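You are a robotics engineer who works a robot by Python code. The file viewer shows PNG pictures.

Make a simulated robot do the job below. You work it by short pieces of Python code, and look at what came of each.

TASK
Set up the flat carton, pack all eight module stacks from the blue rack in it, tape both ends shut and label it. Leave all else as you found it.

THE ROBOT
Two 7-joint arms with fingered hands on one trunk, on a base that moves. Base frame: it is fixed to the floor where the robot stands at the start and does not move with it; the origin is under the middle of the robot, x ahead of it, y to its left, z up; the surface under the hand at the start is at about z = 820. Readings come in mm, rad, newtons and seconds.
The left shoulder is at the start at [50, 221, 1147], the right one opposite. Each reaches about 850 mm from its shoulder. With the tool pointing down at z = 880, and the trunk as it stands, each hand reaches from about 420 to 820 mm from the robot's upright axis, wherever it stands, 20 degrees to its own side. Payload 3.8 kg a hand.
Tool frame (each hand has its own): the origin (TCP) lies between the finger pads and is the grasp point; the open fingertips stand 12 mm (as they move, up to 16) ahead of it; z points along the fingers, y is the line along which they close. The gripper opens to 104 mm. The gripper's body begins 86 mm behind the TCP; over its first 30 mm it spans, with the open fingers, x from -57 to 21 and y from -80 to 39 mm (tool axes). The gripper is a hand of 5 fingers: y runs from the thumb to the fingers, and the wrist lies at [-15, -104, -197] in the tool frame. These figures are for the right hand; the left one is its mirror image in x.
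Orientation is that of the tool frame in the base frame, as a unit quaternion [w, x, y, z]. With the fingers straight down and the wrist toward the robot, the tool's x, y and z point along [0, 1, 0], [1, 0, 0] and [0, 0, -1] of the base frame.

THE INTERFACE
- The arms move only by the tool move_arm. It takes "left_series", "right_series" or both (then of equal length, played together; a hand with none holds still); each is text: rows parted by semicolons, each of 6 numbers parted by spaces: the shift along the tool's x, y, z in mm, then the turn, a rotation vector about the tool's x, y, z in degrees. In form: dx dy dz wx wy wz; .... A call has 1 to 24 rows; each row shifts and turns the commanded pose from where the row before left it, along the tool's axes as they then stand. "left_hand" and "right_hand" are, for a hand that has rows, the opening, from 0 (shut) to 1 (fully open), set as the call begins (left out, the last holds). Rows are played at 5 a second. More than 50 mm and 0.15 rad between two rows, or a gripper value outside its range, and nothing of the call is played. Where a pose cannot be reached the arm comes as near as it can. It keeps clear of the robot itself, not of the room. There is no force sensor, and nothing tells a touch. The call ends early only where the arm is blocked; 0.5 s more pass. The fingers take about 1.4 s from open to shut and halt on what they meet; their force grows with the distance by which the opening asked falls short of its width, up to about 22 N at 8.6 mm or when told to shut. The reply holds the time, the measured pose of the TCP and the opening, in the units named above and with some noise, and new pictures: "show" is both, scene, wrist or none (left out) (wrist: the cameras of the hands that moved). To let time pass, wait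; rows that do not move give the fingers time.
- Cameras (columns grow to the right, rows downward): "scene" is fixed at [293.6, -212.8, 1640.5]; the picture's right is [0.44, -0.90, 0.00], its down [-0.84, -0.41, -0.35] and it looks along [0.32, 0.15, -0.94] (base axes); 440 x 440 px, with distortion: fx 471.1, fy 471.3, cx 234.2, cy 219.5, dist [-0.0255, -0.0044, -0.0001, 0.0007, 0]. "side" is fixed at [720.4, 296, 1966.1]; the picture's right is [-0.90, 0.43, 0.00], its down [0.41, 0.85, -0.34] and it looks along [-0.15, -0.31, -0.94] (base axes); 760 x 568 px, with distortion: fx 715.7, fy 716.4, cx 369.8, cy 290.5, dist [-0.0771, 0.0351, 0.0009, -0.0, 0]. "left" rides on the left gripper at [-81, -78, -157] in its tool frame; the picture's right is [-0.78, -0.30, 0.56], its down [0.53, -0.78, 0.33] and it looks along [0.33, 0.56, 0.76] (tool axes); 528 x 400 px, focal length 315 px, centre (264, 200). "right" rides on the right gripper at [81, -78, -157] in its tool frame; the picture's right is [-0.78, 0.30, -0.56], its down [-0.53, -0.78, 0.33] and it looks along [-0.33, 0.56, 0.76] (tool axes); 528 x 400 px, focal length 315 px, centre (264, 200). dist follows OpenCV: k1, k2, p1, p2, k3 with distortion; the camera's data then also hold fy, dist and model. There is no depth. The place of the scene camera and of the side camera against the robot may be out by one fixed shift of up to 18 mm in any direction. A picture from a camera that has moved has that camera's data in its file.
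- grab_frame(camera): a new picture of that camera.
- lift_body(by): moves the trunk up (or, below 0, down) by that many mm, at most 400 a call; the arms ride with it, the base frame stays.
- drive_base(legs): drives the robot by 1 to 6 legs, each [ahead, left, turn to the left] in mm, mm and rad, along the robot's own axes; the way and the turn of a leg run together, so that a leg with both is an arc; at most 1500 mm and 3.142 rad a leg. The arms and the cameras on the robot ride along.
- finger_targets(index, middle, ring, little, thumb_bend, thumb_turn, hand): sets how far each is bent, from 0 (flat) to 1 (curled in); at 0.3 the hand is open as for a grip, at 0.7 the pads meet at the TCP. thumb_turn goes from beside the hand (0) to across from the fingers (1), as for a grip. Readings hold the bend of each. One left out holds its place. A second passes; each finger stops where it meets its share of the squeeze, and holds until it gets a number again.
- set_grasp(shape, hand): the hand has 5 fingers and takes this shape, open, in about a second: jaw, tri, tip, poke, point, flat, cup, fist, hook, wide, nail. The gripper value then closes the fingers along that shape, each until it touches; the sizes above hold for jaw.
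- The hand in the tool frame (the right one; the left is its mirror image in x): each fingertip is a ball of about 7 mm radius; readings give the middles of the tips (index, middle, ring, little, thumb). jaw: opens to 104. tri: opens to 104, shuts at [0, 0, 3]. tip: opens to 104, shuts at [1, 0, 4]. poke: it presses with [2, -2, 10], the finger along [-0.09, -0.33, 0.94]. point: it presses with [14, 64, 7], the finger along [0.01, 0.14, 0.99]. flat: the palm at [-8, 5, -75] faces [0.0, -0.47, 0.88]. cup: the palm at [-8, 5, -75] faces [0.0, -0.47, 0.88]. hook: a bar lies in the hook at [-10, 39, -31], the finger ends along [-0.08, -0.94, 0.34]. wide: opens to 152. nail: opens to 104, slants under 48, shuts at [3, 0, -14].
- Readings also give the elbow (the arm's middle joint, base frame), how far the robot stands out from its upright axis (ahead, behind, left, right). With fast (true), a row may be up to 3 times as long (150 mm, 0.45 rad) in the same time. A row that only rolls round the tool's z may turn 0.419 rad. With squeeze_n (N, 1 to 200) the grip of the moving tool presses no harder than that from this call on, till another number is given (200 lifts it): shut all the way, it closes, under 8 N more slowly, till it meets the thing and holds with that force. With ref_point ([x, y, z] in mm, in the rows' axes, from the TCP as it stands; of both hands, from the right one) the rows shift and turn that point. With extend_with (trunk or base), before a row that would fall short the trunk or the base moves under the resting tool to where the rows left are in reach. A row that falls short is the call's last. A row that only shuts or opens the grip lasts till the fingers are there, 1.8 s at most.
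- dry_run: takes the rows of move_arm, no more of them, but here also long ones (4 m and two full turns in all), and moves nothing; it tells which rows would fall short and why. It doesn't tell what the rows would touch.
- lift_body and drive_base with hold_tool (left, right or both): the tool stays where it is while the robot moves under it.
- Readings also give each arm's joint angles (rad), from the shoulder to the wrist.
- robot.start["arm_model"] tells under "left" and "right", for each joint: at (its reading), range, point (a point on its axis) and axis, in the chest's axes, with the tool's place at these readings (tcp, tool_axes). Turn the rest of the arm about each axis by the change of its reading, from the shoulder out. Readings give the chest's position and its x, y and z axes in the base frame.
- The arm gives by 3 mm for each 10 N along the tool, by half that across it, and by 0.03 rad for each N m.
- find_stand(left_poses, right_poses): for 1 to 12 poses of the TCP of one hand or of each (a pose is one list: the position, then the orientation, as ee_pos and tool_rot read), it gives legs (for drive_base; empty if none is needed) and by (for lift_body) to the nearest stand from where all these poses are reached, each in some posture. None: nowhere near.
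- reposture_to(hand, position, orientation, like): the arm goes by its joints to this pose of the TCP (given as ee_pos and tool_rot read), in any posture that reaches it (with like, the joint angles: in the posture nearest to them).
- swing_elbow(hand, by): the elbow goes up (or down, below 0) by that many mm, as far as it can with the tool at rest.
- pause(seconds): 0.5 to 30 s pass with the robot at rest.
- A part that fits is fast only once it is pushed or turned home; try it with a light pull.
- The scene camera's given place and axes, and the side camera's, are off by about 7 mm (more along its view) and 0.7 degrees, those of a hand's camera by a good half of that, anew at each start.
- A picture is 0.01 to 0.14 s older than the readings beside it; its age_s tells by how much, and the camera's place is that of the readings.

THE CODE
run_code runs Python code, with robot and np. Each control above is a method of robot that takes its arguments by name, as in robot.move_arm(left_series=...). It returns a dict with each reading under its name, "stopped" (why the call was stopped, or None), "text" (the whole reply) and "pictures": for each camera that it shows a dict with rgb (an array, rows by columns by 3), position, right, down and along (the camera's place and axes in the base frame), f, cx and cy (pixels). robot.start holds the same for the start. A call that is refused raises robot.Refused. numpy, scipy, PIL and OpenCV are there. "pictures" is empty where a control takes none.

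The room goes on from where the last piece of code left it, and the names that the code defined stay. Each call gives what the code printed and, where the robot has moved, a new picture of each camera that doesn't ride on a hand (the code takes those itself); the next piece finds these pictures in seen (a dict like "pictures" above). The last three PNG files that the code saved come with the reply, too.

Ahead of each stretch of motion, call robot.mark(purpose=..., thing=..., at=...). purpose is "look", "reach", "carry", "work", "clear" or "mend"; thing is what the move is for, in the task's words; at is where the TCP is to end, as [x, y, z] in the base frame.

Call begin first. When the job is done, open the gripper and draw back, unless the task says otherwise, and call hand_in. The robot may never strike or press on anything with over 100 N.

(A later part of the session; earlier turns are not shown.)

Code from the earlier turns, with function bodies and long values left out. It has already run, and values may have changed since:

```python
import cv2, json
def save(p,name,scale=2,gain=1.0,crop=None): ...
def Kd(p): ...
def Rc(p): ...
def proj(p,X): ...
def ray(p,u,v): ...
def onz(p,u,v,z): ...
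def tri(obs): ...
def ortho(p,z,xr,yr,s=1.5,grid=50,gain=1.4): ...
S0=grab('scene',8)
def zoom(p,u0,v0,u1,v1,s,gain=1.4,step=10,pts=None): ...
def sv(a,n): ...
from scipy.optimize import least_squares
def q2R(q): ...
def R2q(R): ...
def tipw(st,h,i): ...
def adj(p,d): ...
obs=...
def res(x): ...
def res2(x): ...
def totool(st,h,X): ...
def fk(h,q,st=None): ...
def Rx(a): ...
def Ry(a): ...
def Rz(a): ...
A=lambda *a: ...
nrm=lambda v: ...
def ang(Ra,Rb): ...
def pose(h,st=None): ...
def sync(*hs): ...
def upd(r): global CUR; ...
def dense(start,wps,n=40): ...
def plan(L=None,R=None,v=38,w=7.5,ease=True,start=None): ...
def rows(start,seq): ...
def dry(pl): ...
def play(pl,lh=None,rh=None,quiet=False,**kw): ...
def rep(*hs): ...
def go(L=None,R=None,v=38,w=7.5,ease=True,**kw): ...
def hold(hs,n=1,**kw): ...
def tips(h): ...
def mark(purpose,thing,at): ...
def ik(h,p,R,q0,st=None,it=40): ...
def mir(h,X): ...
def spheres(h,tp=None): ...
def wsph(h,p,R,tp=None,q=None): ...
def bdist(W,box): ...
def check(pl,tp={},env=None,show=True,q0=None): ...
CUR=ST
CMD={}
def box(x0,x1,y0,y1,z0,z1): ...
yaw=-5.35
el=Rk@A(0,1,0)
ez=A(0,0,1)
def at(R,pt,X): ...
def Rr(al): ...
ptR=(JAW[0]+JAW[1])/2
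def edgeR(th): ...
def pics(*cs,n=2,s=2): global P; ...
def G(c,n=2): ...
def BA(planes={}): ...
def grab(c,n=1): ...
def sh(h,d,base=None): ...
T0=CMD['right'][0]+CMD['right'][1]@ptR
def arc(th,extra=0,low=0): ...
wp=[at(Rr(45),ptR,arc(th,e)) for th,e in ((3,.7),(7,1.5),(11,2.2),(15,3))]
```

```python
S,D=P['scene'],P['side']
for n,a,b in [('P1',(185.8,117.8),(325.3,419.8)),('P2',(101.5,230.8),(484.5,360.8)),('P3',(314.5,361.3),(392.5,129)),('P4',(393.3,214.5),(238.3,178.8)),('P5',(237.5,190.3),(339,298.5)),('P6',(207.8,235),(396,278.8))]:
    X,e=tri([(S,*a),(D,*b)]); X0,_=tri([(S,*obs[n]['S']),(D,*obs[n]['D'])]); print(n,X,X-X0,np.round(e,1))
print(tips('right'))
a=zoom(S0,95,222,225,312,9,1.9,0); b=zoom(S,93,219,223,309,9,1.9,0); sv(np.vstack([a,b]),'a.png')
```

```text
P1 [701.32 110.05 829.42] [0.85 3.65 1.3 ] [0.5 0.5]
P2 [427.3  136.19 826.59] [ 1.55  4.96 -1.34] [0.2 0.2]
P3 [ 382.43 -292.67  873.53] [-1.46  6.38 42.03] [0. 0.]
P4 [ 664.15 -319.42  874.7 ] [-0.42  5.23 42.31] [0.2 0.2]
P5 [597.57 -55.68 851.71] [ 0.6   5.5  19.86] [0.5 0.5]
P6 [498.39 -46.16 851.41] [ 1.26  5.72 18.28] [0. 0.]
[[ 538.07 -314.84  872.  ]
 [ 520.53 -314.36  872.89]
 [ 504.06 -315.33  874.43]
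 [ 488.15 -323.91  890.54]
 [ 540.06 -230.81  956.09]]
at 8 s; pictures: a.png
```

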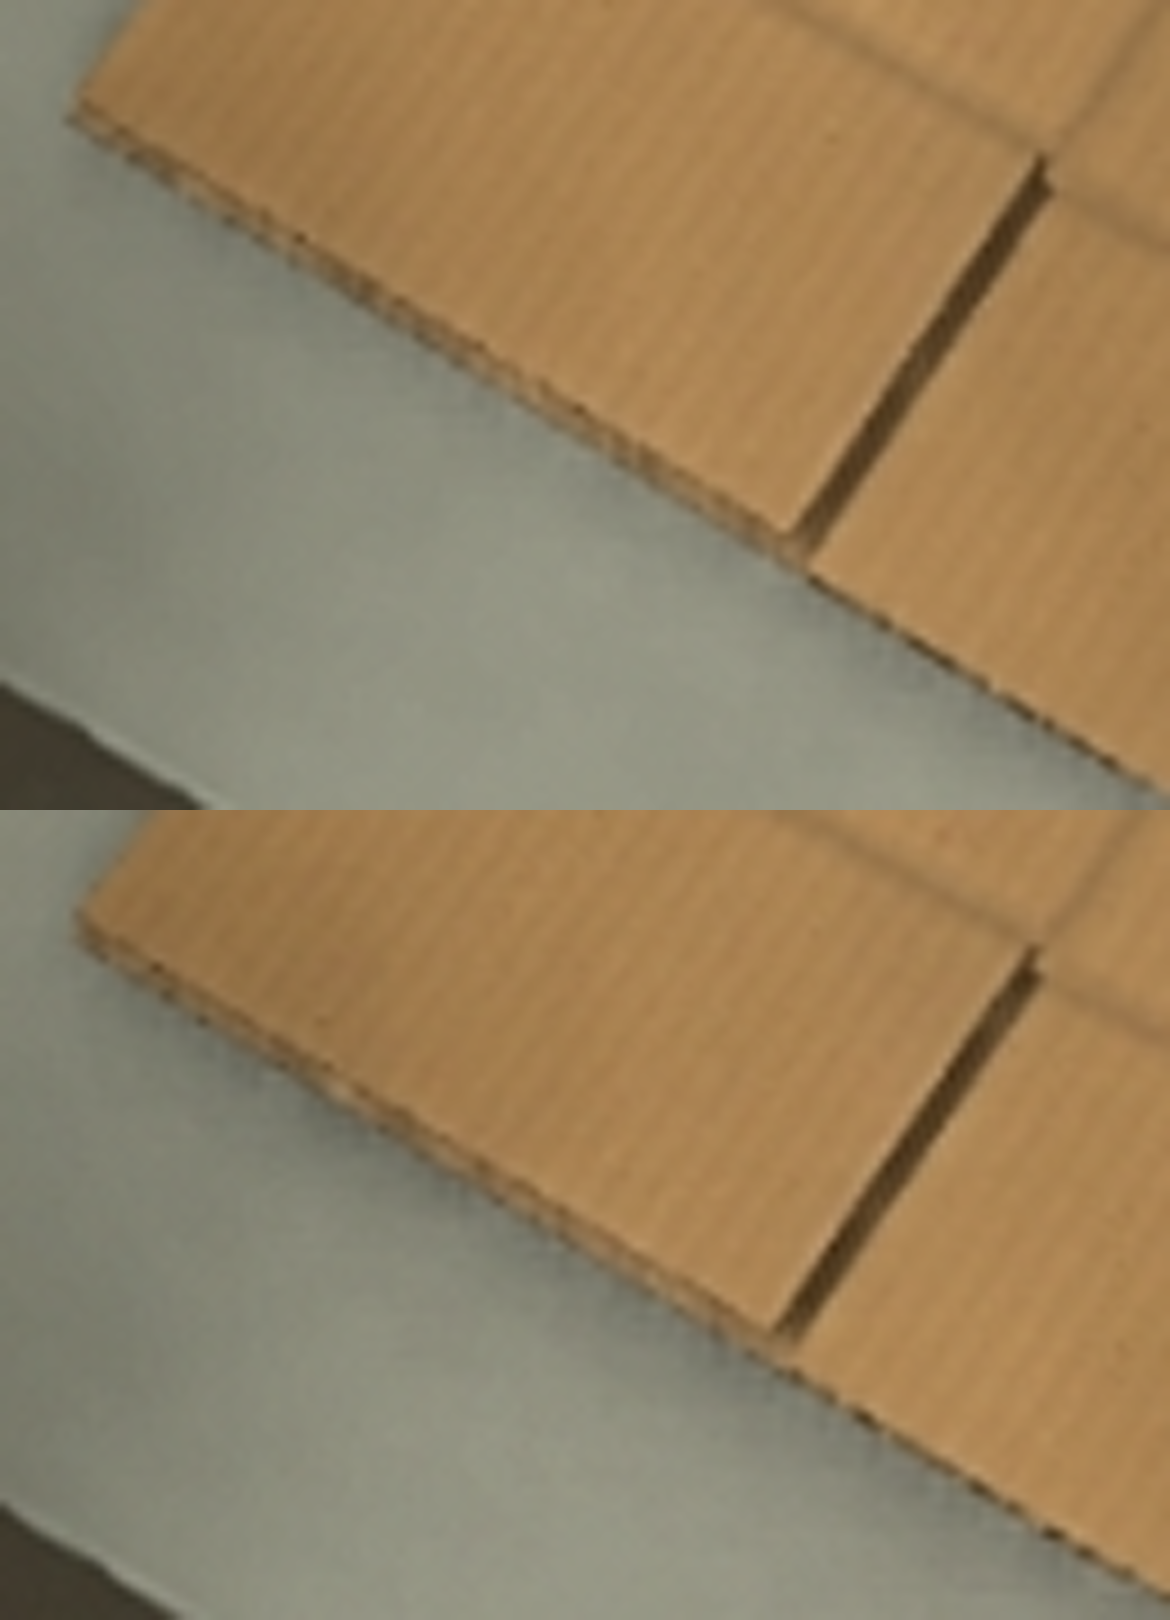

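```python
wp=[at(Rr(45),ptR,T0+el*i+ez*h) for i,h in ((14,58),(20,70),(24,76))]
mark('work','flat carton',wp[-1][0])
go(R=wp,v=7); rep('left')
print(CUR['left_fingertips'],CUR['right_fingertips'])
pics('left','right')
```

```text
right t=10.1 pos [ 537.4 -259.   947.6] err [-0.83 -3.71  0.41] rot err [-1.63  0.13 -0.46] w 101.0 bend [0.34, 0.32, 0.3, 0.3, 0.3, 0.97] q [ 1.18  0.92 -0.79  1.59 -1.8   1.84 -0.95]
left t=10.1 pos [533.1 233.7 824.2] err [-0.61  5.04 -0.83] rot err [-0.23 -0.16  1.15] w 0.0 bend [0.0, 0.01, 0.0, 0.0, 0.32, 0.0] q [ 0.65  0.57 -0.3   1.63  1.   -1.55 -0.91]
[[-11.1, 94.9, -22.8], [11.3, 104.1, -17.0], [32.8, 96.6, -24.6], [53.1, 76.8, -36.3], [-40.2, 56.5, -45.8]] [[6.6, 52.3, 4.3], [-10.4, 55.9, 5.6], [-27.7, 60.6, -0.4], [-42.7, 56.7, -19.0], [-0.4, -60.0, 1.9]]
at 10 s; pictures: scene, side, left.png, right.png
```

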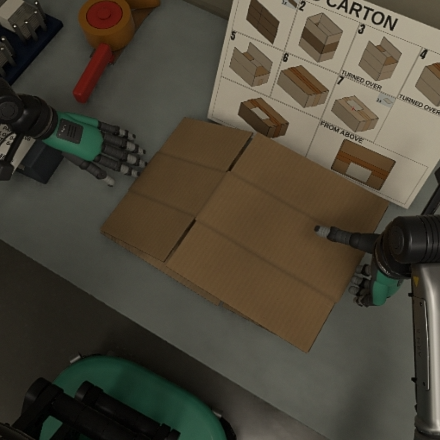

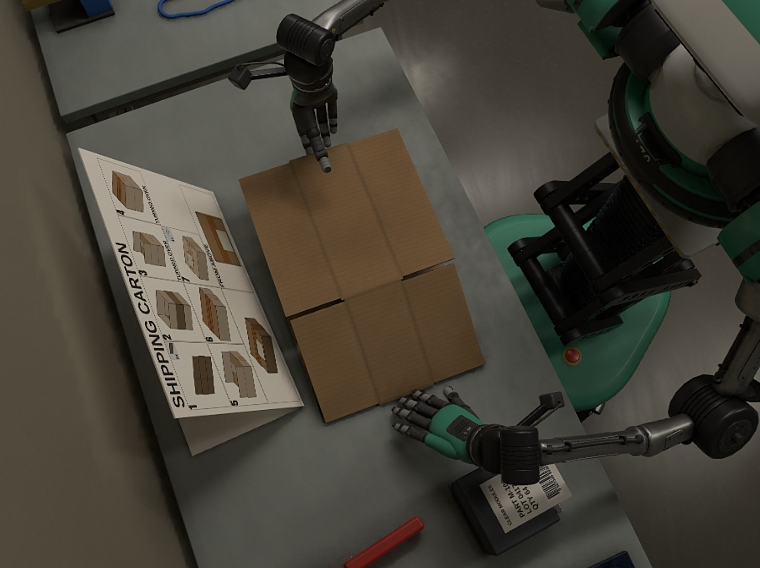

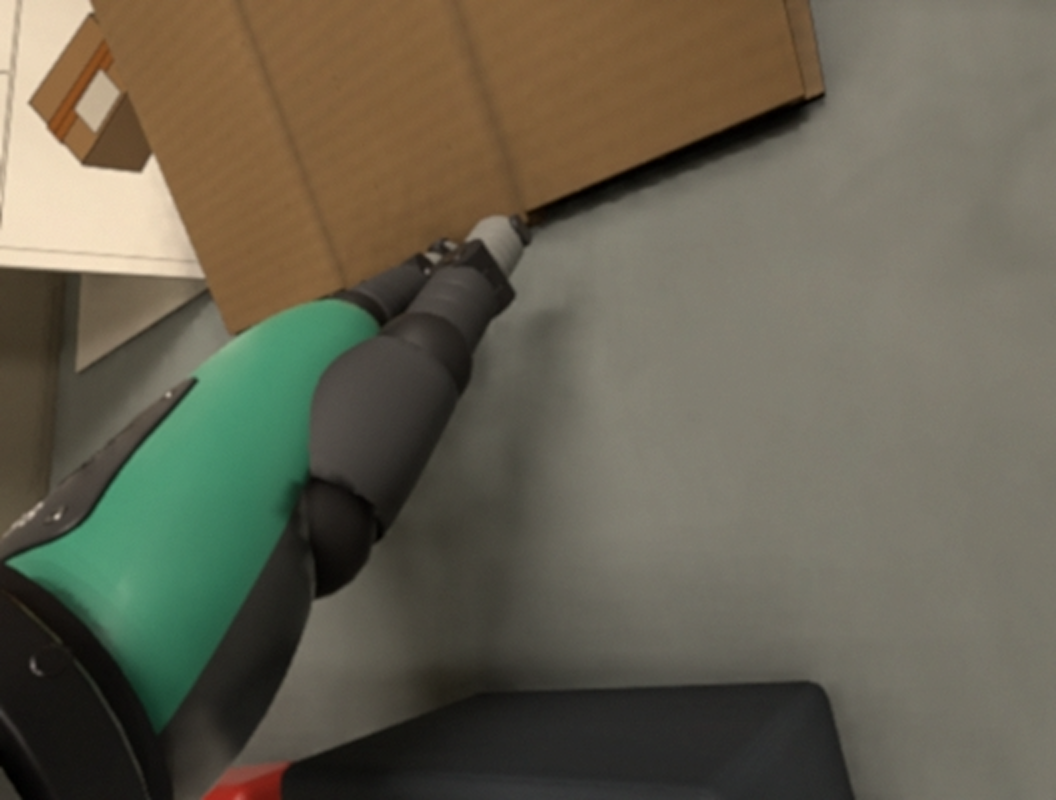

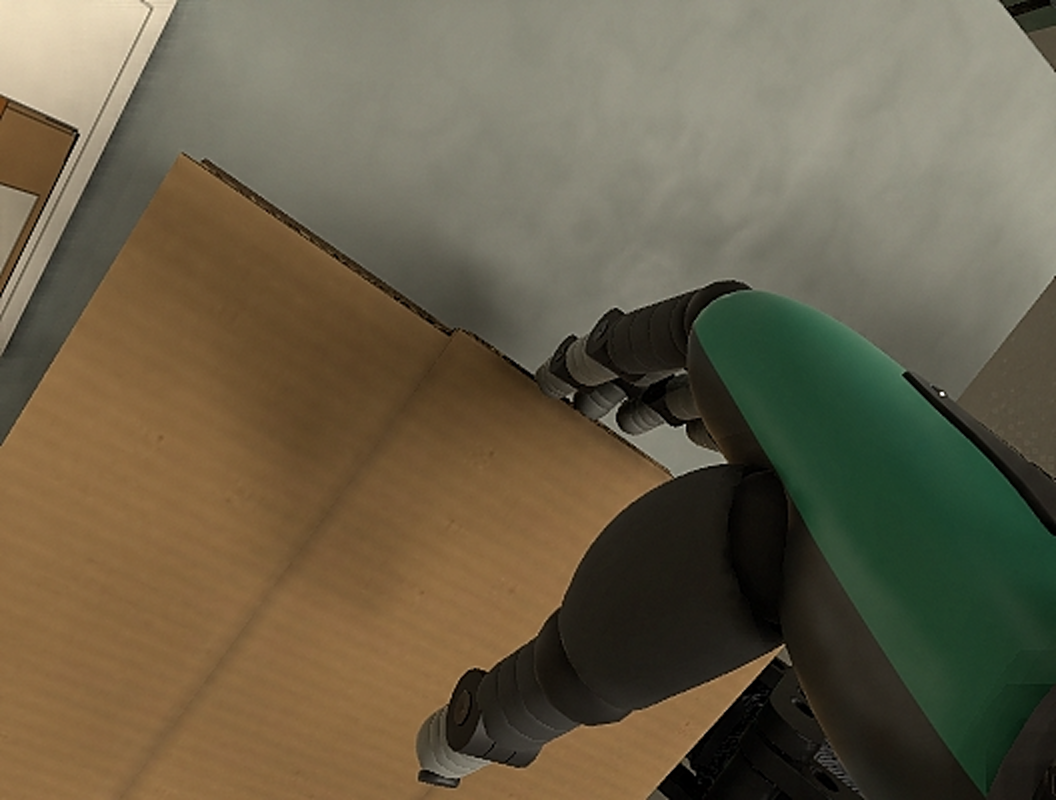

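```python
pics(n=3)
sv(zoom(P['scene'],90,100,420,380,4,1.7,pts=proj(P['scene'],np.vstack([tips('right'),tips('left')]))),'a.png')
sv(zoom(P['side'],230,100,500,430,4,1.7,pts=proj(P['side'],np.vstack([tips('right'),tips('left')]))),'b.png')
sv(zoom(P['right'],200,130,370,260,7,2.2,pts=proj(P['right'],tips('right'))),'c.png')
print(tips('right'),tips('left'))
```

```text
[[ 540.44 -294.56  908.56]
 [ 523.35 -294.55  905.14]
 [ 505.38 -300.3   906.26]
 [ 489.44 -308.66  922.45]
 [ 541.53 -214.27  987.42]] [[553.01 137.64 829.12]
 [577.5  137.36 824.61]
 [594.77 149.61 835.92]
 [606.57 172.06 853.17]
 [511.46 159.44 854.57]]
at 10 s; pictures: a.png, b.png, c.png
```

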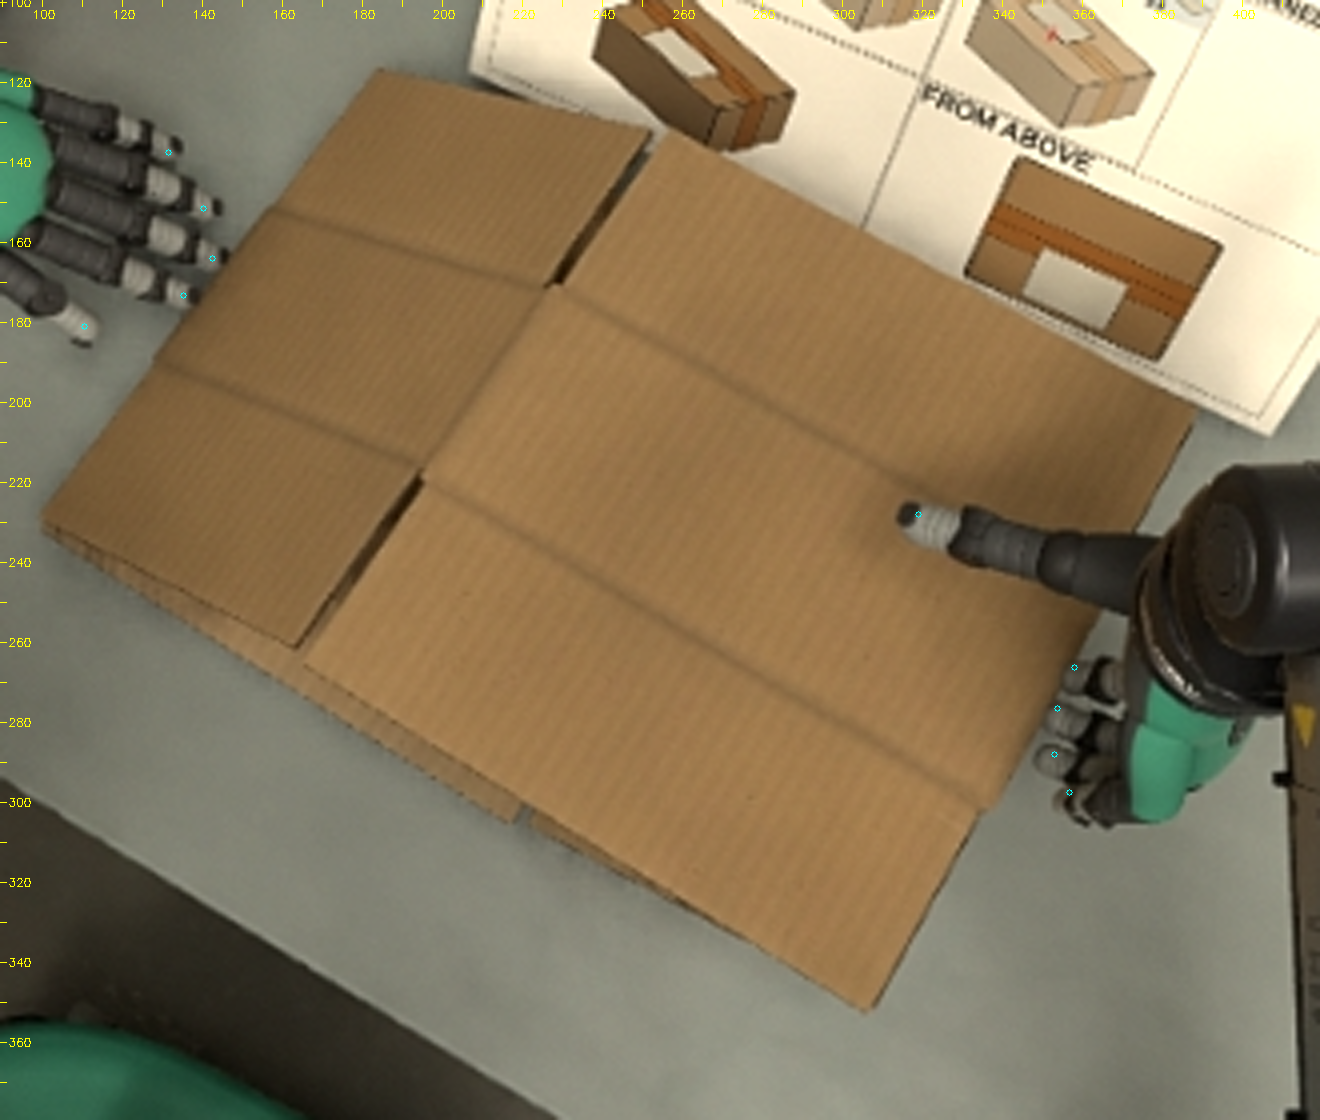

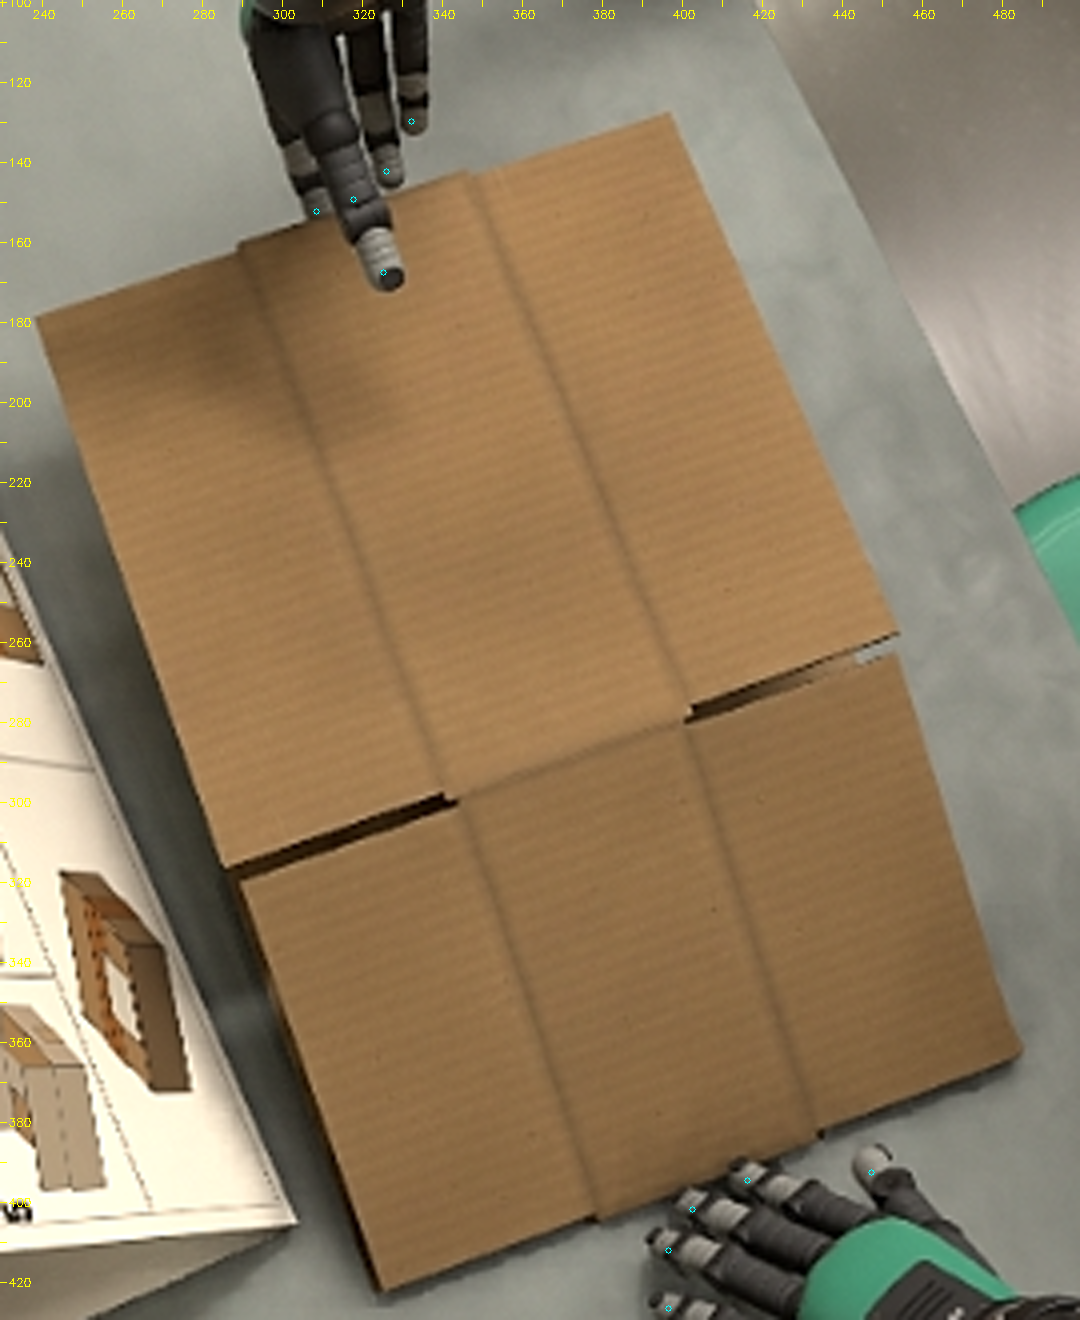

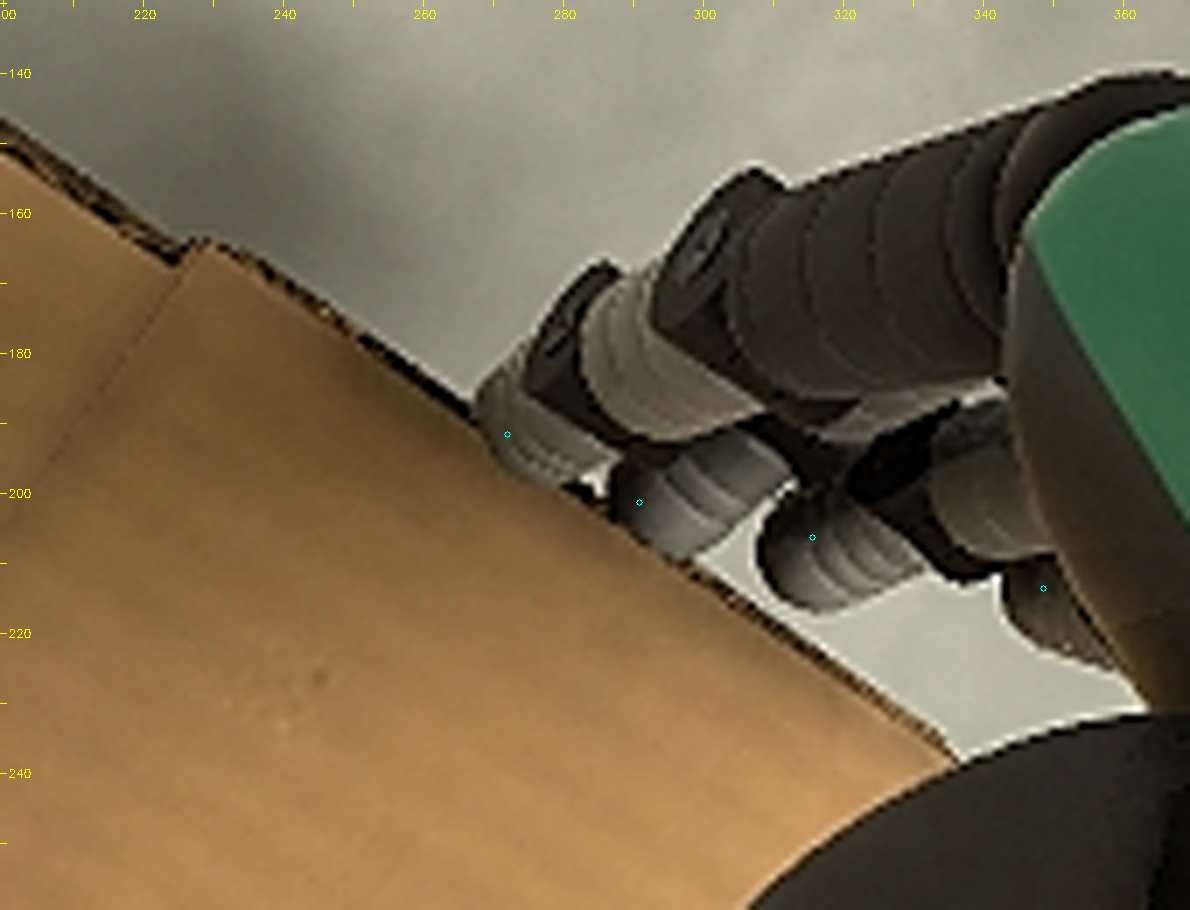

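```python
S,D,Rr_=P['scene'],P['side'],P['right']
print(tri([(S,337.8,300.3),(D,347,142.5)]),tri([(D,289,160.8),(Rr_,229.5,164)]))
print(tri([(S,228.5,170.8),(D,342,299)]),tri([(S,306.5,352.5),(D,397,127.5)]),tri([(S,100.3,229),(D,485,362)]),tri([(S,184.3,116.7),(D,326,422)]))
print('C corner',onz(S,218.3,305,823), onz(S,221.5,305,824))
```

```text
(array([ 475.44, -284.5 ,  909.13]), [1.6016171062710336, 1.6016171062710878]) (array([ 575.29, -296.35,  904.72]), [0.7713083116494401, 0.7713083116495424])
(array([600.64, -36.17, 906.79]), [0.6638185422043611, 0.6638185422041909]) (array([ 384.66, -273.51,  907.44]), [0.10485051115666796, 0.10485051115663027]) (array([428.55, 138.67, 829.92]), [0.4344059298522996, 0.43440592985224746]) (array([701.86, 113.73, 830.05]), [0.5950604806760329, 0.5950604806759568])
C corner [ 401.72 -114.33  823.  ] [ 404.   -119.36  824.  ]
at 10 s; pictures: none, as the robot has not moved
```

```python
E25=A(530,-291,904); th0=25.3
def E(th): return E25+el*182*(np.cos(np.radians(th0))-np.cos(np.radians(th)))+ez*182*(np.sin(np.radians(th))-np.sin(np.radians(th0)))
cp=CMD['right'][1].T@(E25-CMD['right'][0]); print(cp)
wp=[at(Rr(al),cp,E(th)+el*e-ez*lo) for th,al,e,lo in ((31,52,0,0),(37,58,0,1),(44,62,0,2),(50,62,0,3))]
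pl=plan(R=wp,v=14,w=3); check(pl)
mark('work','flat carton',wp[-1][0])
play(pl); rep('left')
print(CUR['left_fingertips'],CUR['right_fingertips'])
pics('left','right')
```

```text
[-4.87 56.23  4.86]
right 9 rows, ik err 0.3 q [ 1.13  0.87 -0.57  1.56 -1.6   1.82 -0.94] {}
hand-hand 367 at row 0
right t=12.4 pos [ 541.4 -222.  1013.8] err [ 0.06  0.09 -0.77] rot err [-0.34  0.27  0.02] w 103.1 bend [0.36, 0.3, 0.3, 0.3, 0.3, 0.97] q [ 1.17  0.9  -0.65  1.56 -1.56  1.79 -0.93]
left t=12.4 pos [533.1 227.9 825.6] err [-0.61 -0.76  0.57] rot err [-0.32  0.05  0.01] w 0.0 bend [0.01, 0.0, 0.0, 0.0, 0.32, 0.0] q [ 0.65  0.57 -0.31  1.62  1.01 -1.56 -0.92]
[[-12.9, 93.1, -20.7], [4.8, 113.1, -29.8], [32.8, 96.6, -24.6], [53.1, 76.8, -36.3], [-40.2, 56.5, -45.8]] [[5.8, 47.4, 5.8], [-11.8, 58.5, 3.9], [-27.7, 60.6, -0.4], [-42.7, 56.7, -19.0], [0.2, -59.2, 2.1]]
at 12 s; pictures: scene, side, left.png, right.png
```

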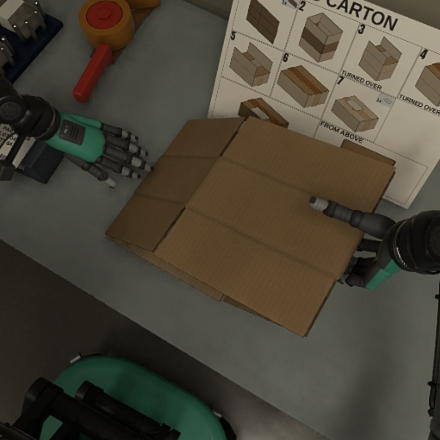

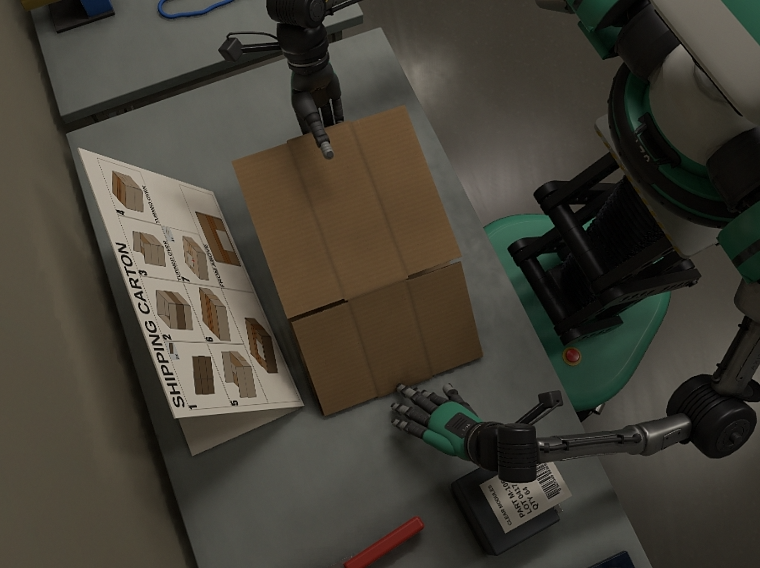

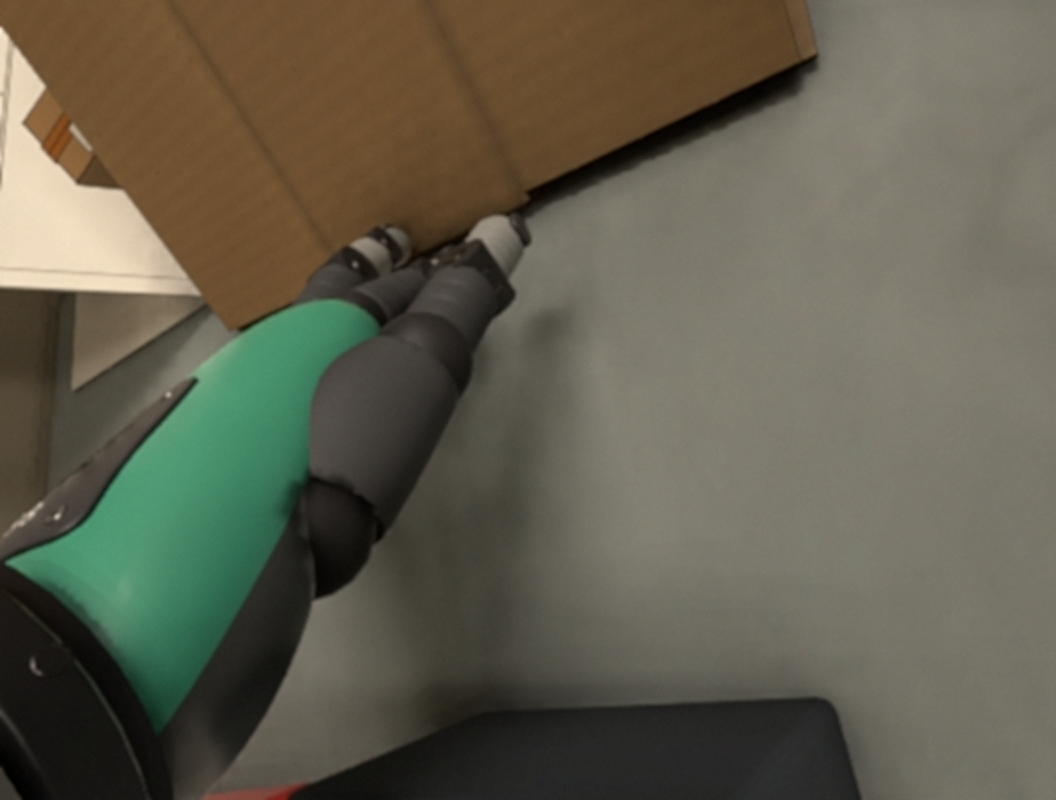

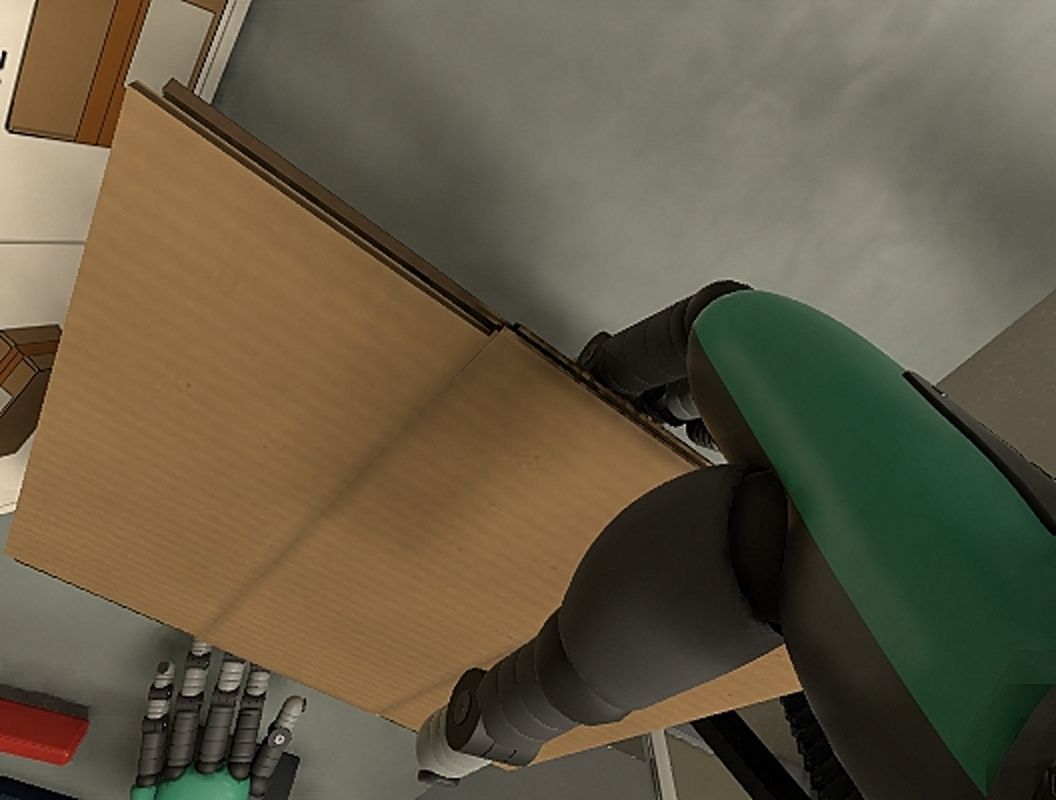

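```python
lib2='''
CL,CW,HL,HS,FL=259.,179.,51.,48.,90.
def carton(c):
    """c: dict(t,R,th,f) ; local x: tube axis (+ = end 'p', - = end 'm'), y: along long wall, z: across. centre origin. f[panel+end] inward fold in deg"""
    th=np.radians(c['th']); a=A(0,CL/2,0); b=A(0,np.cos(th),np.sin(th))*CW/2
    k=[a-b,-a-b,-a+b,a+b]; out={}
    for n,(i,j) in zip('CDBA',((0,1),(1,2),(2,3),(3,0))):
        p,q=k[i],k[j]; e=nrm(q-p); nin=np.cross(e,A(1,0,0)); nin=nin*np.sign(nin@(-(p+q)/2))
        H=HL if n in 'CB' else HS; X=A(1,0,0)
        out[n]=np.array([p-X*H,q-X*H,q+X*H,p+X*H])-nin*1.7
        for s,en in ((1,'p'),(-1,'m')):
            f=np.radians(c['f'].get(n+en,0)); d=X*s*np.cos(f)+nin*np.sin(f); p2=p+e*3+X*s*H-nin*1.7; q2=q-e*3+X*s*H-nin*1.7
            out[n+en]=np.array([p2,q2,q2+d*FL,p2+d*FL])
    return {n:v@c['R'].T+c['t'] for n,v in out.items()}
def overlay(p,polys,s=2,gain=1.6,crop=None,col=(0,255,255),lab=True):
    H,W=p['rgb'].shape[:2]; u0,v0,u1,v1=crop or (0,0,W,H)
    a=zoom(p,u0,v0,u1,v1,s,gain,10 if s>=3 else 0); b=a.copy()
    for n,v in polys.items():
        for i in range(len(v)):
            X=np.linspace(v[i],v[(i+1)%len(v)],12); Y=(X-p['position'])@Rc(p).T
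            ok=(Y[:,2]>20)&(np.abs(Y[:,:2]).max(1)<1.3*Y[:,2])
            if ok.sum()<2: continue
            uv=((proj(p,X[ok])-[u0,v0]+.5)*s*16).astype(np.int32); cv2.polylines(b,[uv],False,col,1,cv2.LINE_AA,4)
    return cv2.addWeighted(a,.45,b,.55,0)
def cboxes(c,names=None):
    o={}
    for n,v in carton(c).items():
        if names and n not in names: continue
        e1=v[1]-v[0];e2=v[3]-v[0]; R=np.array([nrm(e1),nrm(e2),nrm(np.cross(e1,e2))]).T
        o[n]=(v.mean(0),R,A(np.linalg.norm(e1)/2,np.linalg.norm(e2)/2,1.8))
    return o
def fitc(c,ob,free=('x','y','yaw','th'),pri=None):
    """ob: (pic,panel,corner,u,v)"""
    def mk(x):
        d=dict(zip(free,x)); n=dict(c); n['f']=dict(c['f'])
        n['t']=c['t']+A(d.get('x',0),d.get('y',0),d.get('z',0)); n['R']=Rz(d.get('yaw',0))@Ry(d.get('pitch',0))@Rx(d.get('roll',0))@c['R']; n['th']=c['th']+d.get('th',0)
        for k,v in d.items():
            if k[0] in 'ABCD': n['f'][k]=c['f'].get(k,0)+v
        return n
    def f(x):
        m=carton(mk(x)); return np.concatenate([proj(p,m[n][i])[0]-(u,v) for p,n,i,u,v in ob]+[x*0.01])
    s=least_squares(f,np.zeros(len(free)),loss='soft_l1',f_scale=1.5); n=mk(s.x)
    print('fit rms %.2f'%np.sqrt(np.mean(s.fun[:2*len(ob)]**2)),'t',n['t'],'th %.1f'%n['th'],{k:round(float(v),1) for k,v in zip(free,s.x)}); return n
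'''
open('lib2.py','w').write(lib2); exec(lib2)
TZ=820.
def lying(th,edge=None,yw=None):
    R=Rz(yaw if yw is None else yw); e=A(563.5,123,823.5) if edge is None else edge
    return dict(R=R,th=180-th,f={},t=e+R@A(0,-CL/2-CW/2*np.cos(np.radians(th)),CW/2*np.sin(np.radians(th))))
S,D=P['scene'],P['side']
CT=lying(55)
CT=fitc(CT,[(S,'Bm',2,155,252),(S,'Bm',3,307,336),(S,'Bp',3,395,167),(S,'Bp',2,246,117),(D,'Bm',3,405,106),(D,'Bp',3,233,161),(D,'Bm',2,463,259),(D,'Am',2,483,356),(D,'Ap',2,324,416),(S,'Am',2,106,235)],('x','y','z','yaw','roll','th'))
sv(overlay(S,carton(CT),3),'a.png'); sv(overlay(D,carton(CT),3,crop=(200,50,540,450)),'b.png'); print(carton(CT)['C'],carton(CT)['B'])
```

```text
fit rms 1.84 t [545.15 -74.89 913.9 ] th 152.3 {'x': -1.5, 'y': -17.8, 'z': 17.1, 'yaw': 0.5, 'roll': -14.2, 'th': 27.3}
[[ 512.13  120.29  819.72]
 [ 490.16 -129.88  883.08]
 [ 591.8  -138.21  885.41]
 [ 613.77  111.96  822.06]] [[ 476.53 -261.74 1005.74]
 [ 498.5   -11.57  942.39]
 [ 600.13  -19.9   944.72]
 [ 578.16 -270.07 1008.08]]
at 12 s; pictures: a.png, b.png
```

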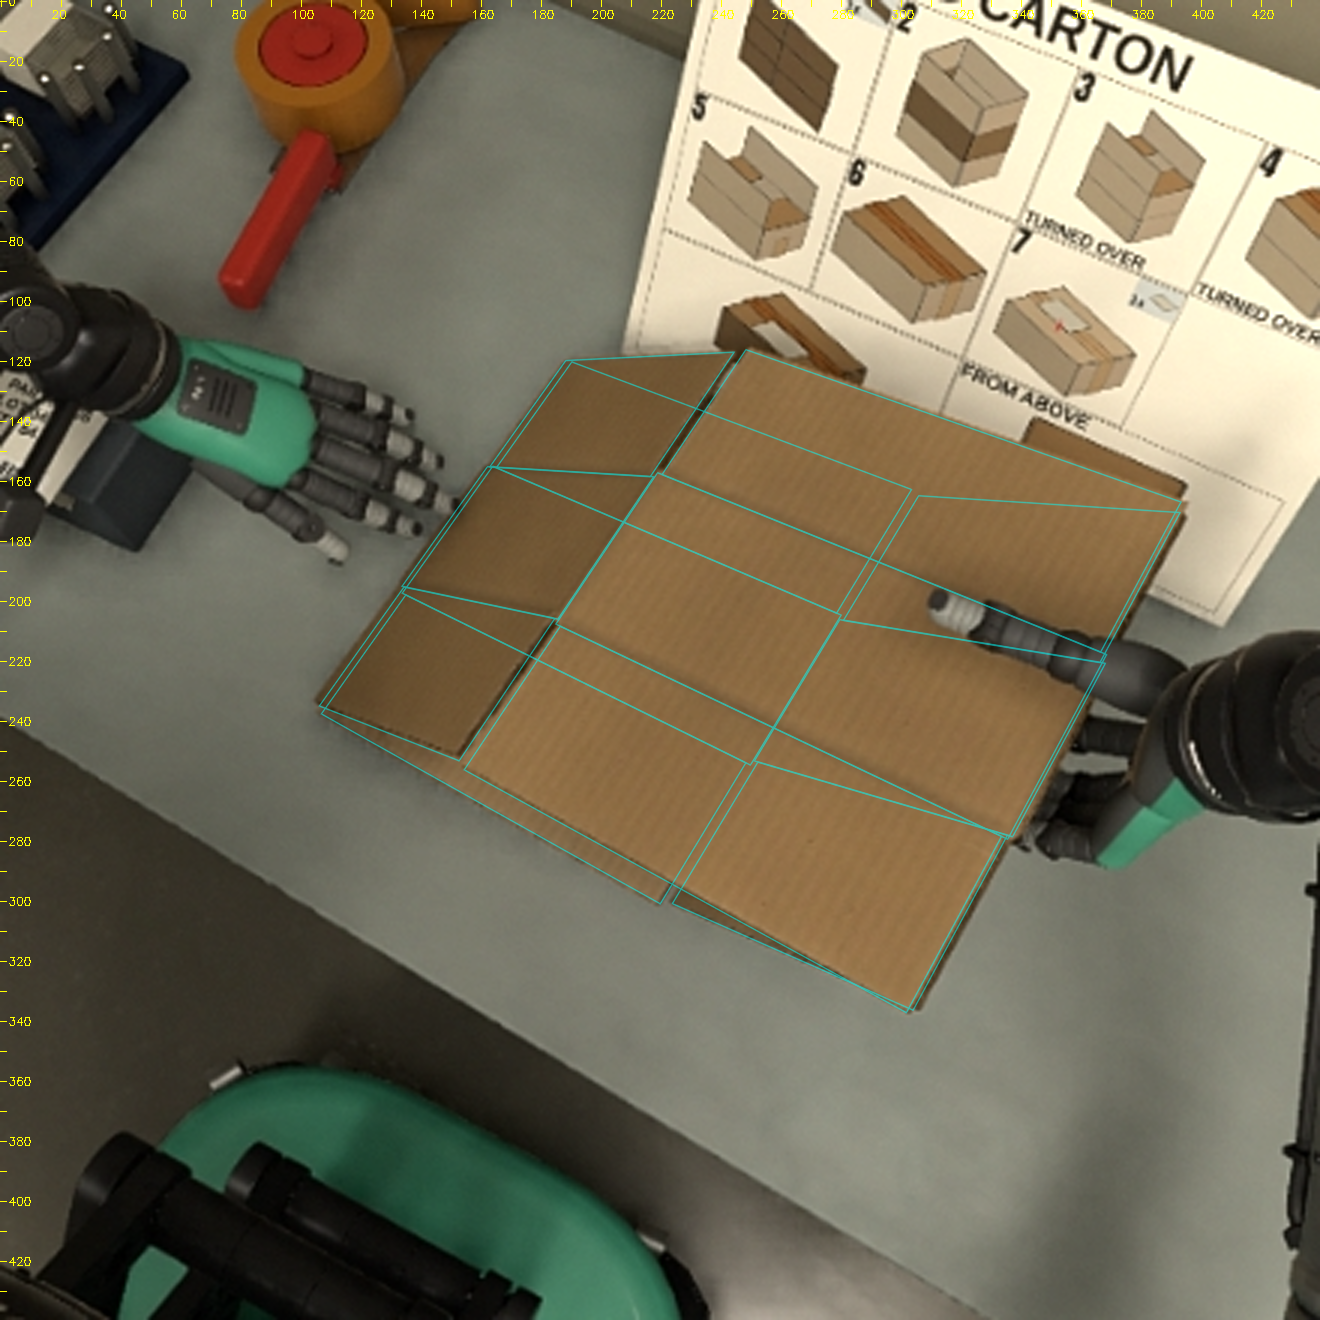

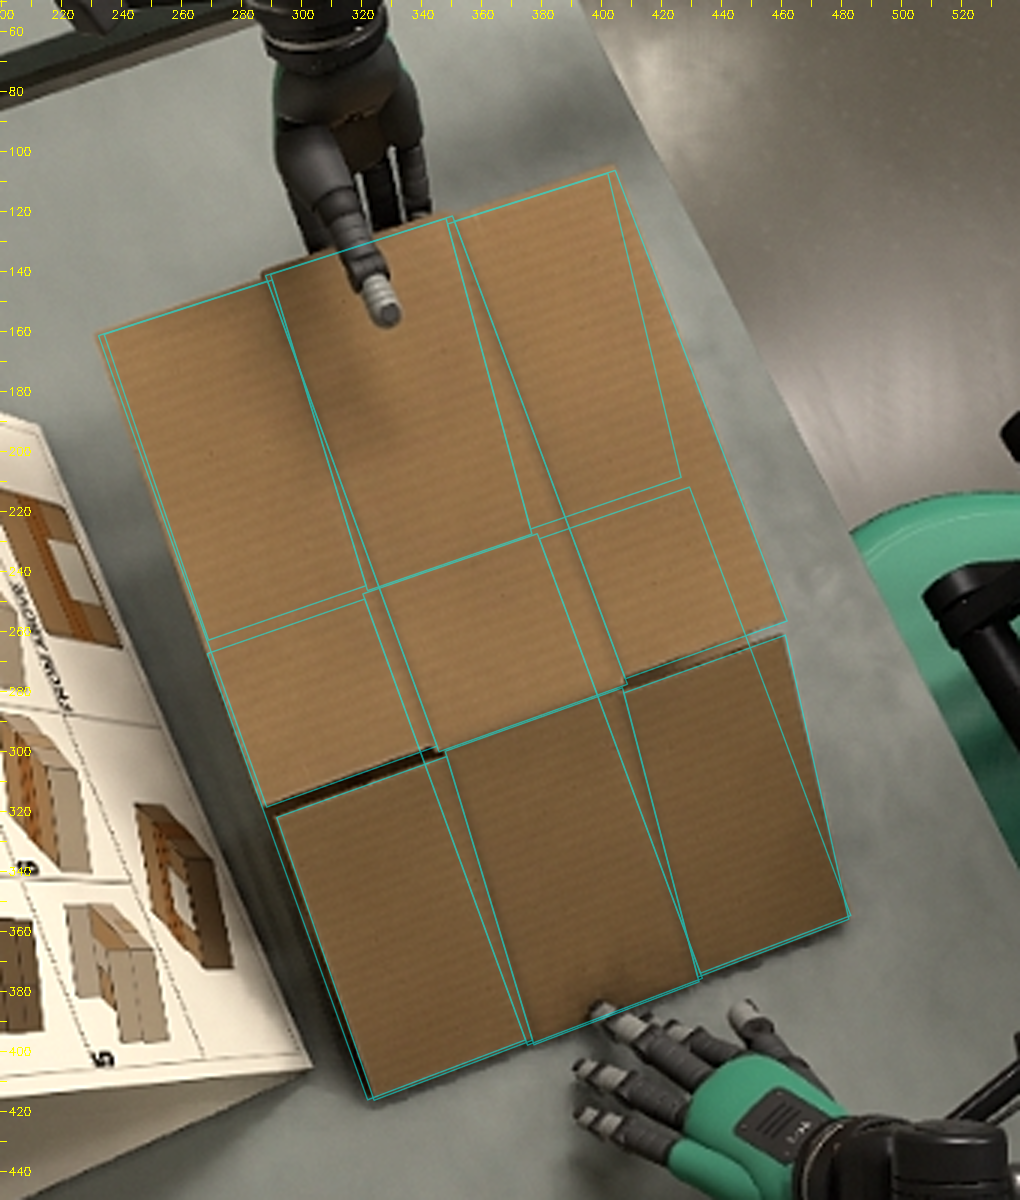

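```python
EL=A(563,117,823.5)
def Ec(th): return EL-el*(CL+CW*np.cos(np.radians(th)))+ez*CW*np.sin(np.radians(th))
K0=A(527,-267,1003)
print(totool(CUR,'right',K0),tips('right'),tips('left'),CUR['left_fingertips'])
cp=A(-3,39,-29)   # flank of the fingers, about 35 mm from the tips
k1=K0+el*3-ez*4; k2=(K0+Ec(62))/2+el*2
wp=[at(Rr(45),cp,k1),at(Rr(30),cp,k2),at(Rr(27),cp,Ec(62)+ez*2)]
lw=[sh('left',el*-2),sh('left',el*-3),sh('left',el*-3)]
pl=plan(lw,wp,v=12,w=5); check(pl); print(dry(pl))
mark('work','flat carton',wp[-1][0])
play(pl)
print(CUR['left_fingertips'],CUR['right_fingertips'])
pics('left','right')
```

```text
[-10.11  31.46 -35.45] [[ 545.37 -239.86  969.31]
 [ 527.17 -245.13  960.52]
 [ 510.89 -248.42  960.78]
 [ 494.66 -261.48  973.11]
 [ 544.6  -192.2  1064.9 ]] [[548.97 133.02 828.63]
 [571.5  117.83 836.24]
 [593.13 142.62 837.23]
 [605.43 164.86 854.4 ]
 [510.1  154.13 856.17]] [[-12.9, 93.1, -20.7], [4.8, 113.1, -29.8], [32.8, 96.6, -24.6], [53.1, 76.8, -36.3], [-40.2, 56.5, -45.8]]
left 10 rows, ik err 0.3 q [ 0.66  0.56 -0.32  1.62  1.   -1.56 -0.92] {'table': (0, 'tip', 9), 'disp': (33, 'thumb', 0)}
right 10 rows, ik err 0.3 q [ 1.65  0.72 -1.34  1.58 -1.73  1.9  -0.66] {}
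hand-hand 277 at row 9
every row is in reach
left t=15.0 pos [533.1 226.2 823.5] err [-0.33  0.52 -1.53] rot err [0.12 0.1  0.26] w 95.9 bend [0.0, 0.0, 0.0, 0.0, 0.32, 0.0] q [ 0.65  0.57 -0.32  1.63  1.   -1.56 -0.91]
right t=15.0 pos [ 538.9 -175.7  975.1] err [ 0.43  1.41 -0.31] rot err [-0.26  0.07 -0.29] w 101.2 bend [0.32, 0.3, 0.3, 0.31, 0.29, 0.97] q [ 1.72  0.73 -1.42  1.58 -1.68  1.86 -0.64]
[[-12.0, 96.6, -28.1], [9.9, 105.9, -20.7], [32.8, 96.6, -24.6], [53.1, 76.8, -36.3], [-40.2, 56.5, -45.8]] [[6.1, 56.7, 2.9], [-11.8, 58.5, 3.9], [-27.7, 60.6, -0.4], [-42.7, 56.7, -19.0], [0.2, -60.2, 0.9]]
at 15 s; pictures: scene, side, left.png, right.png
```

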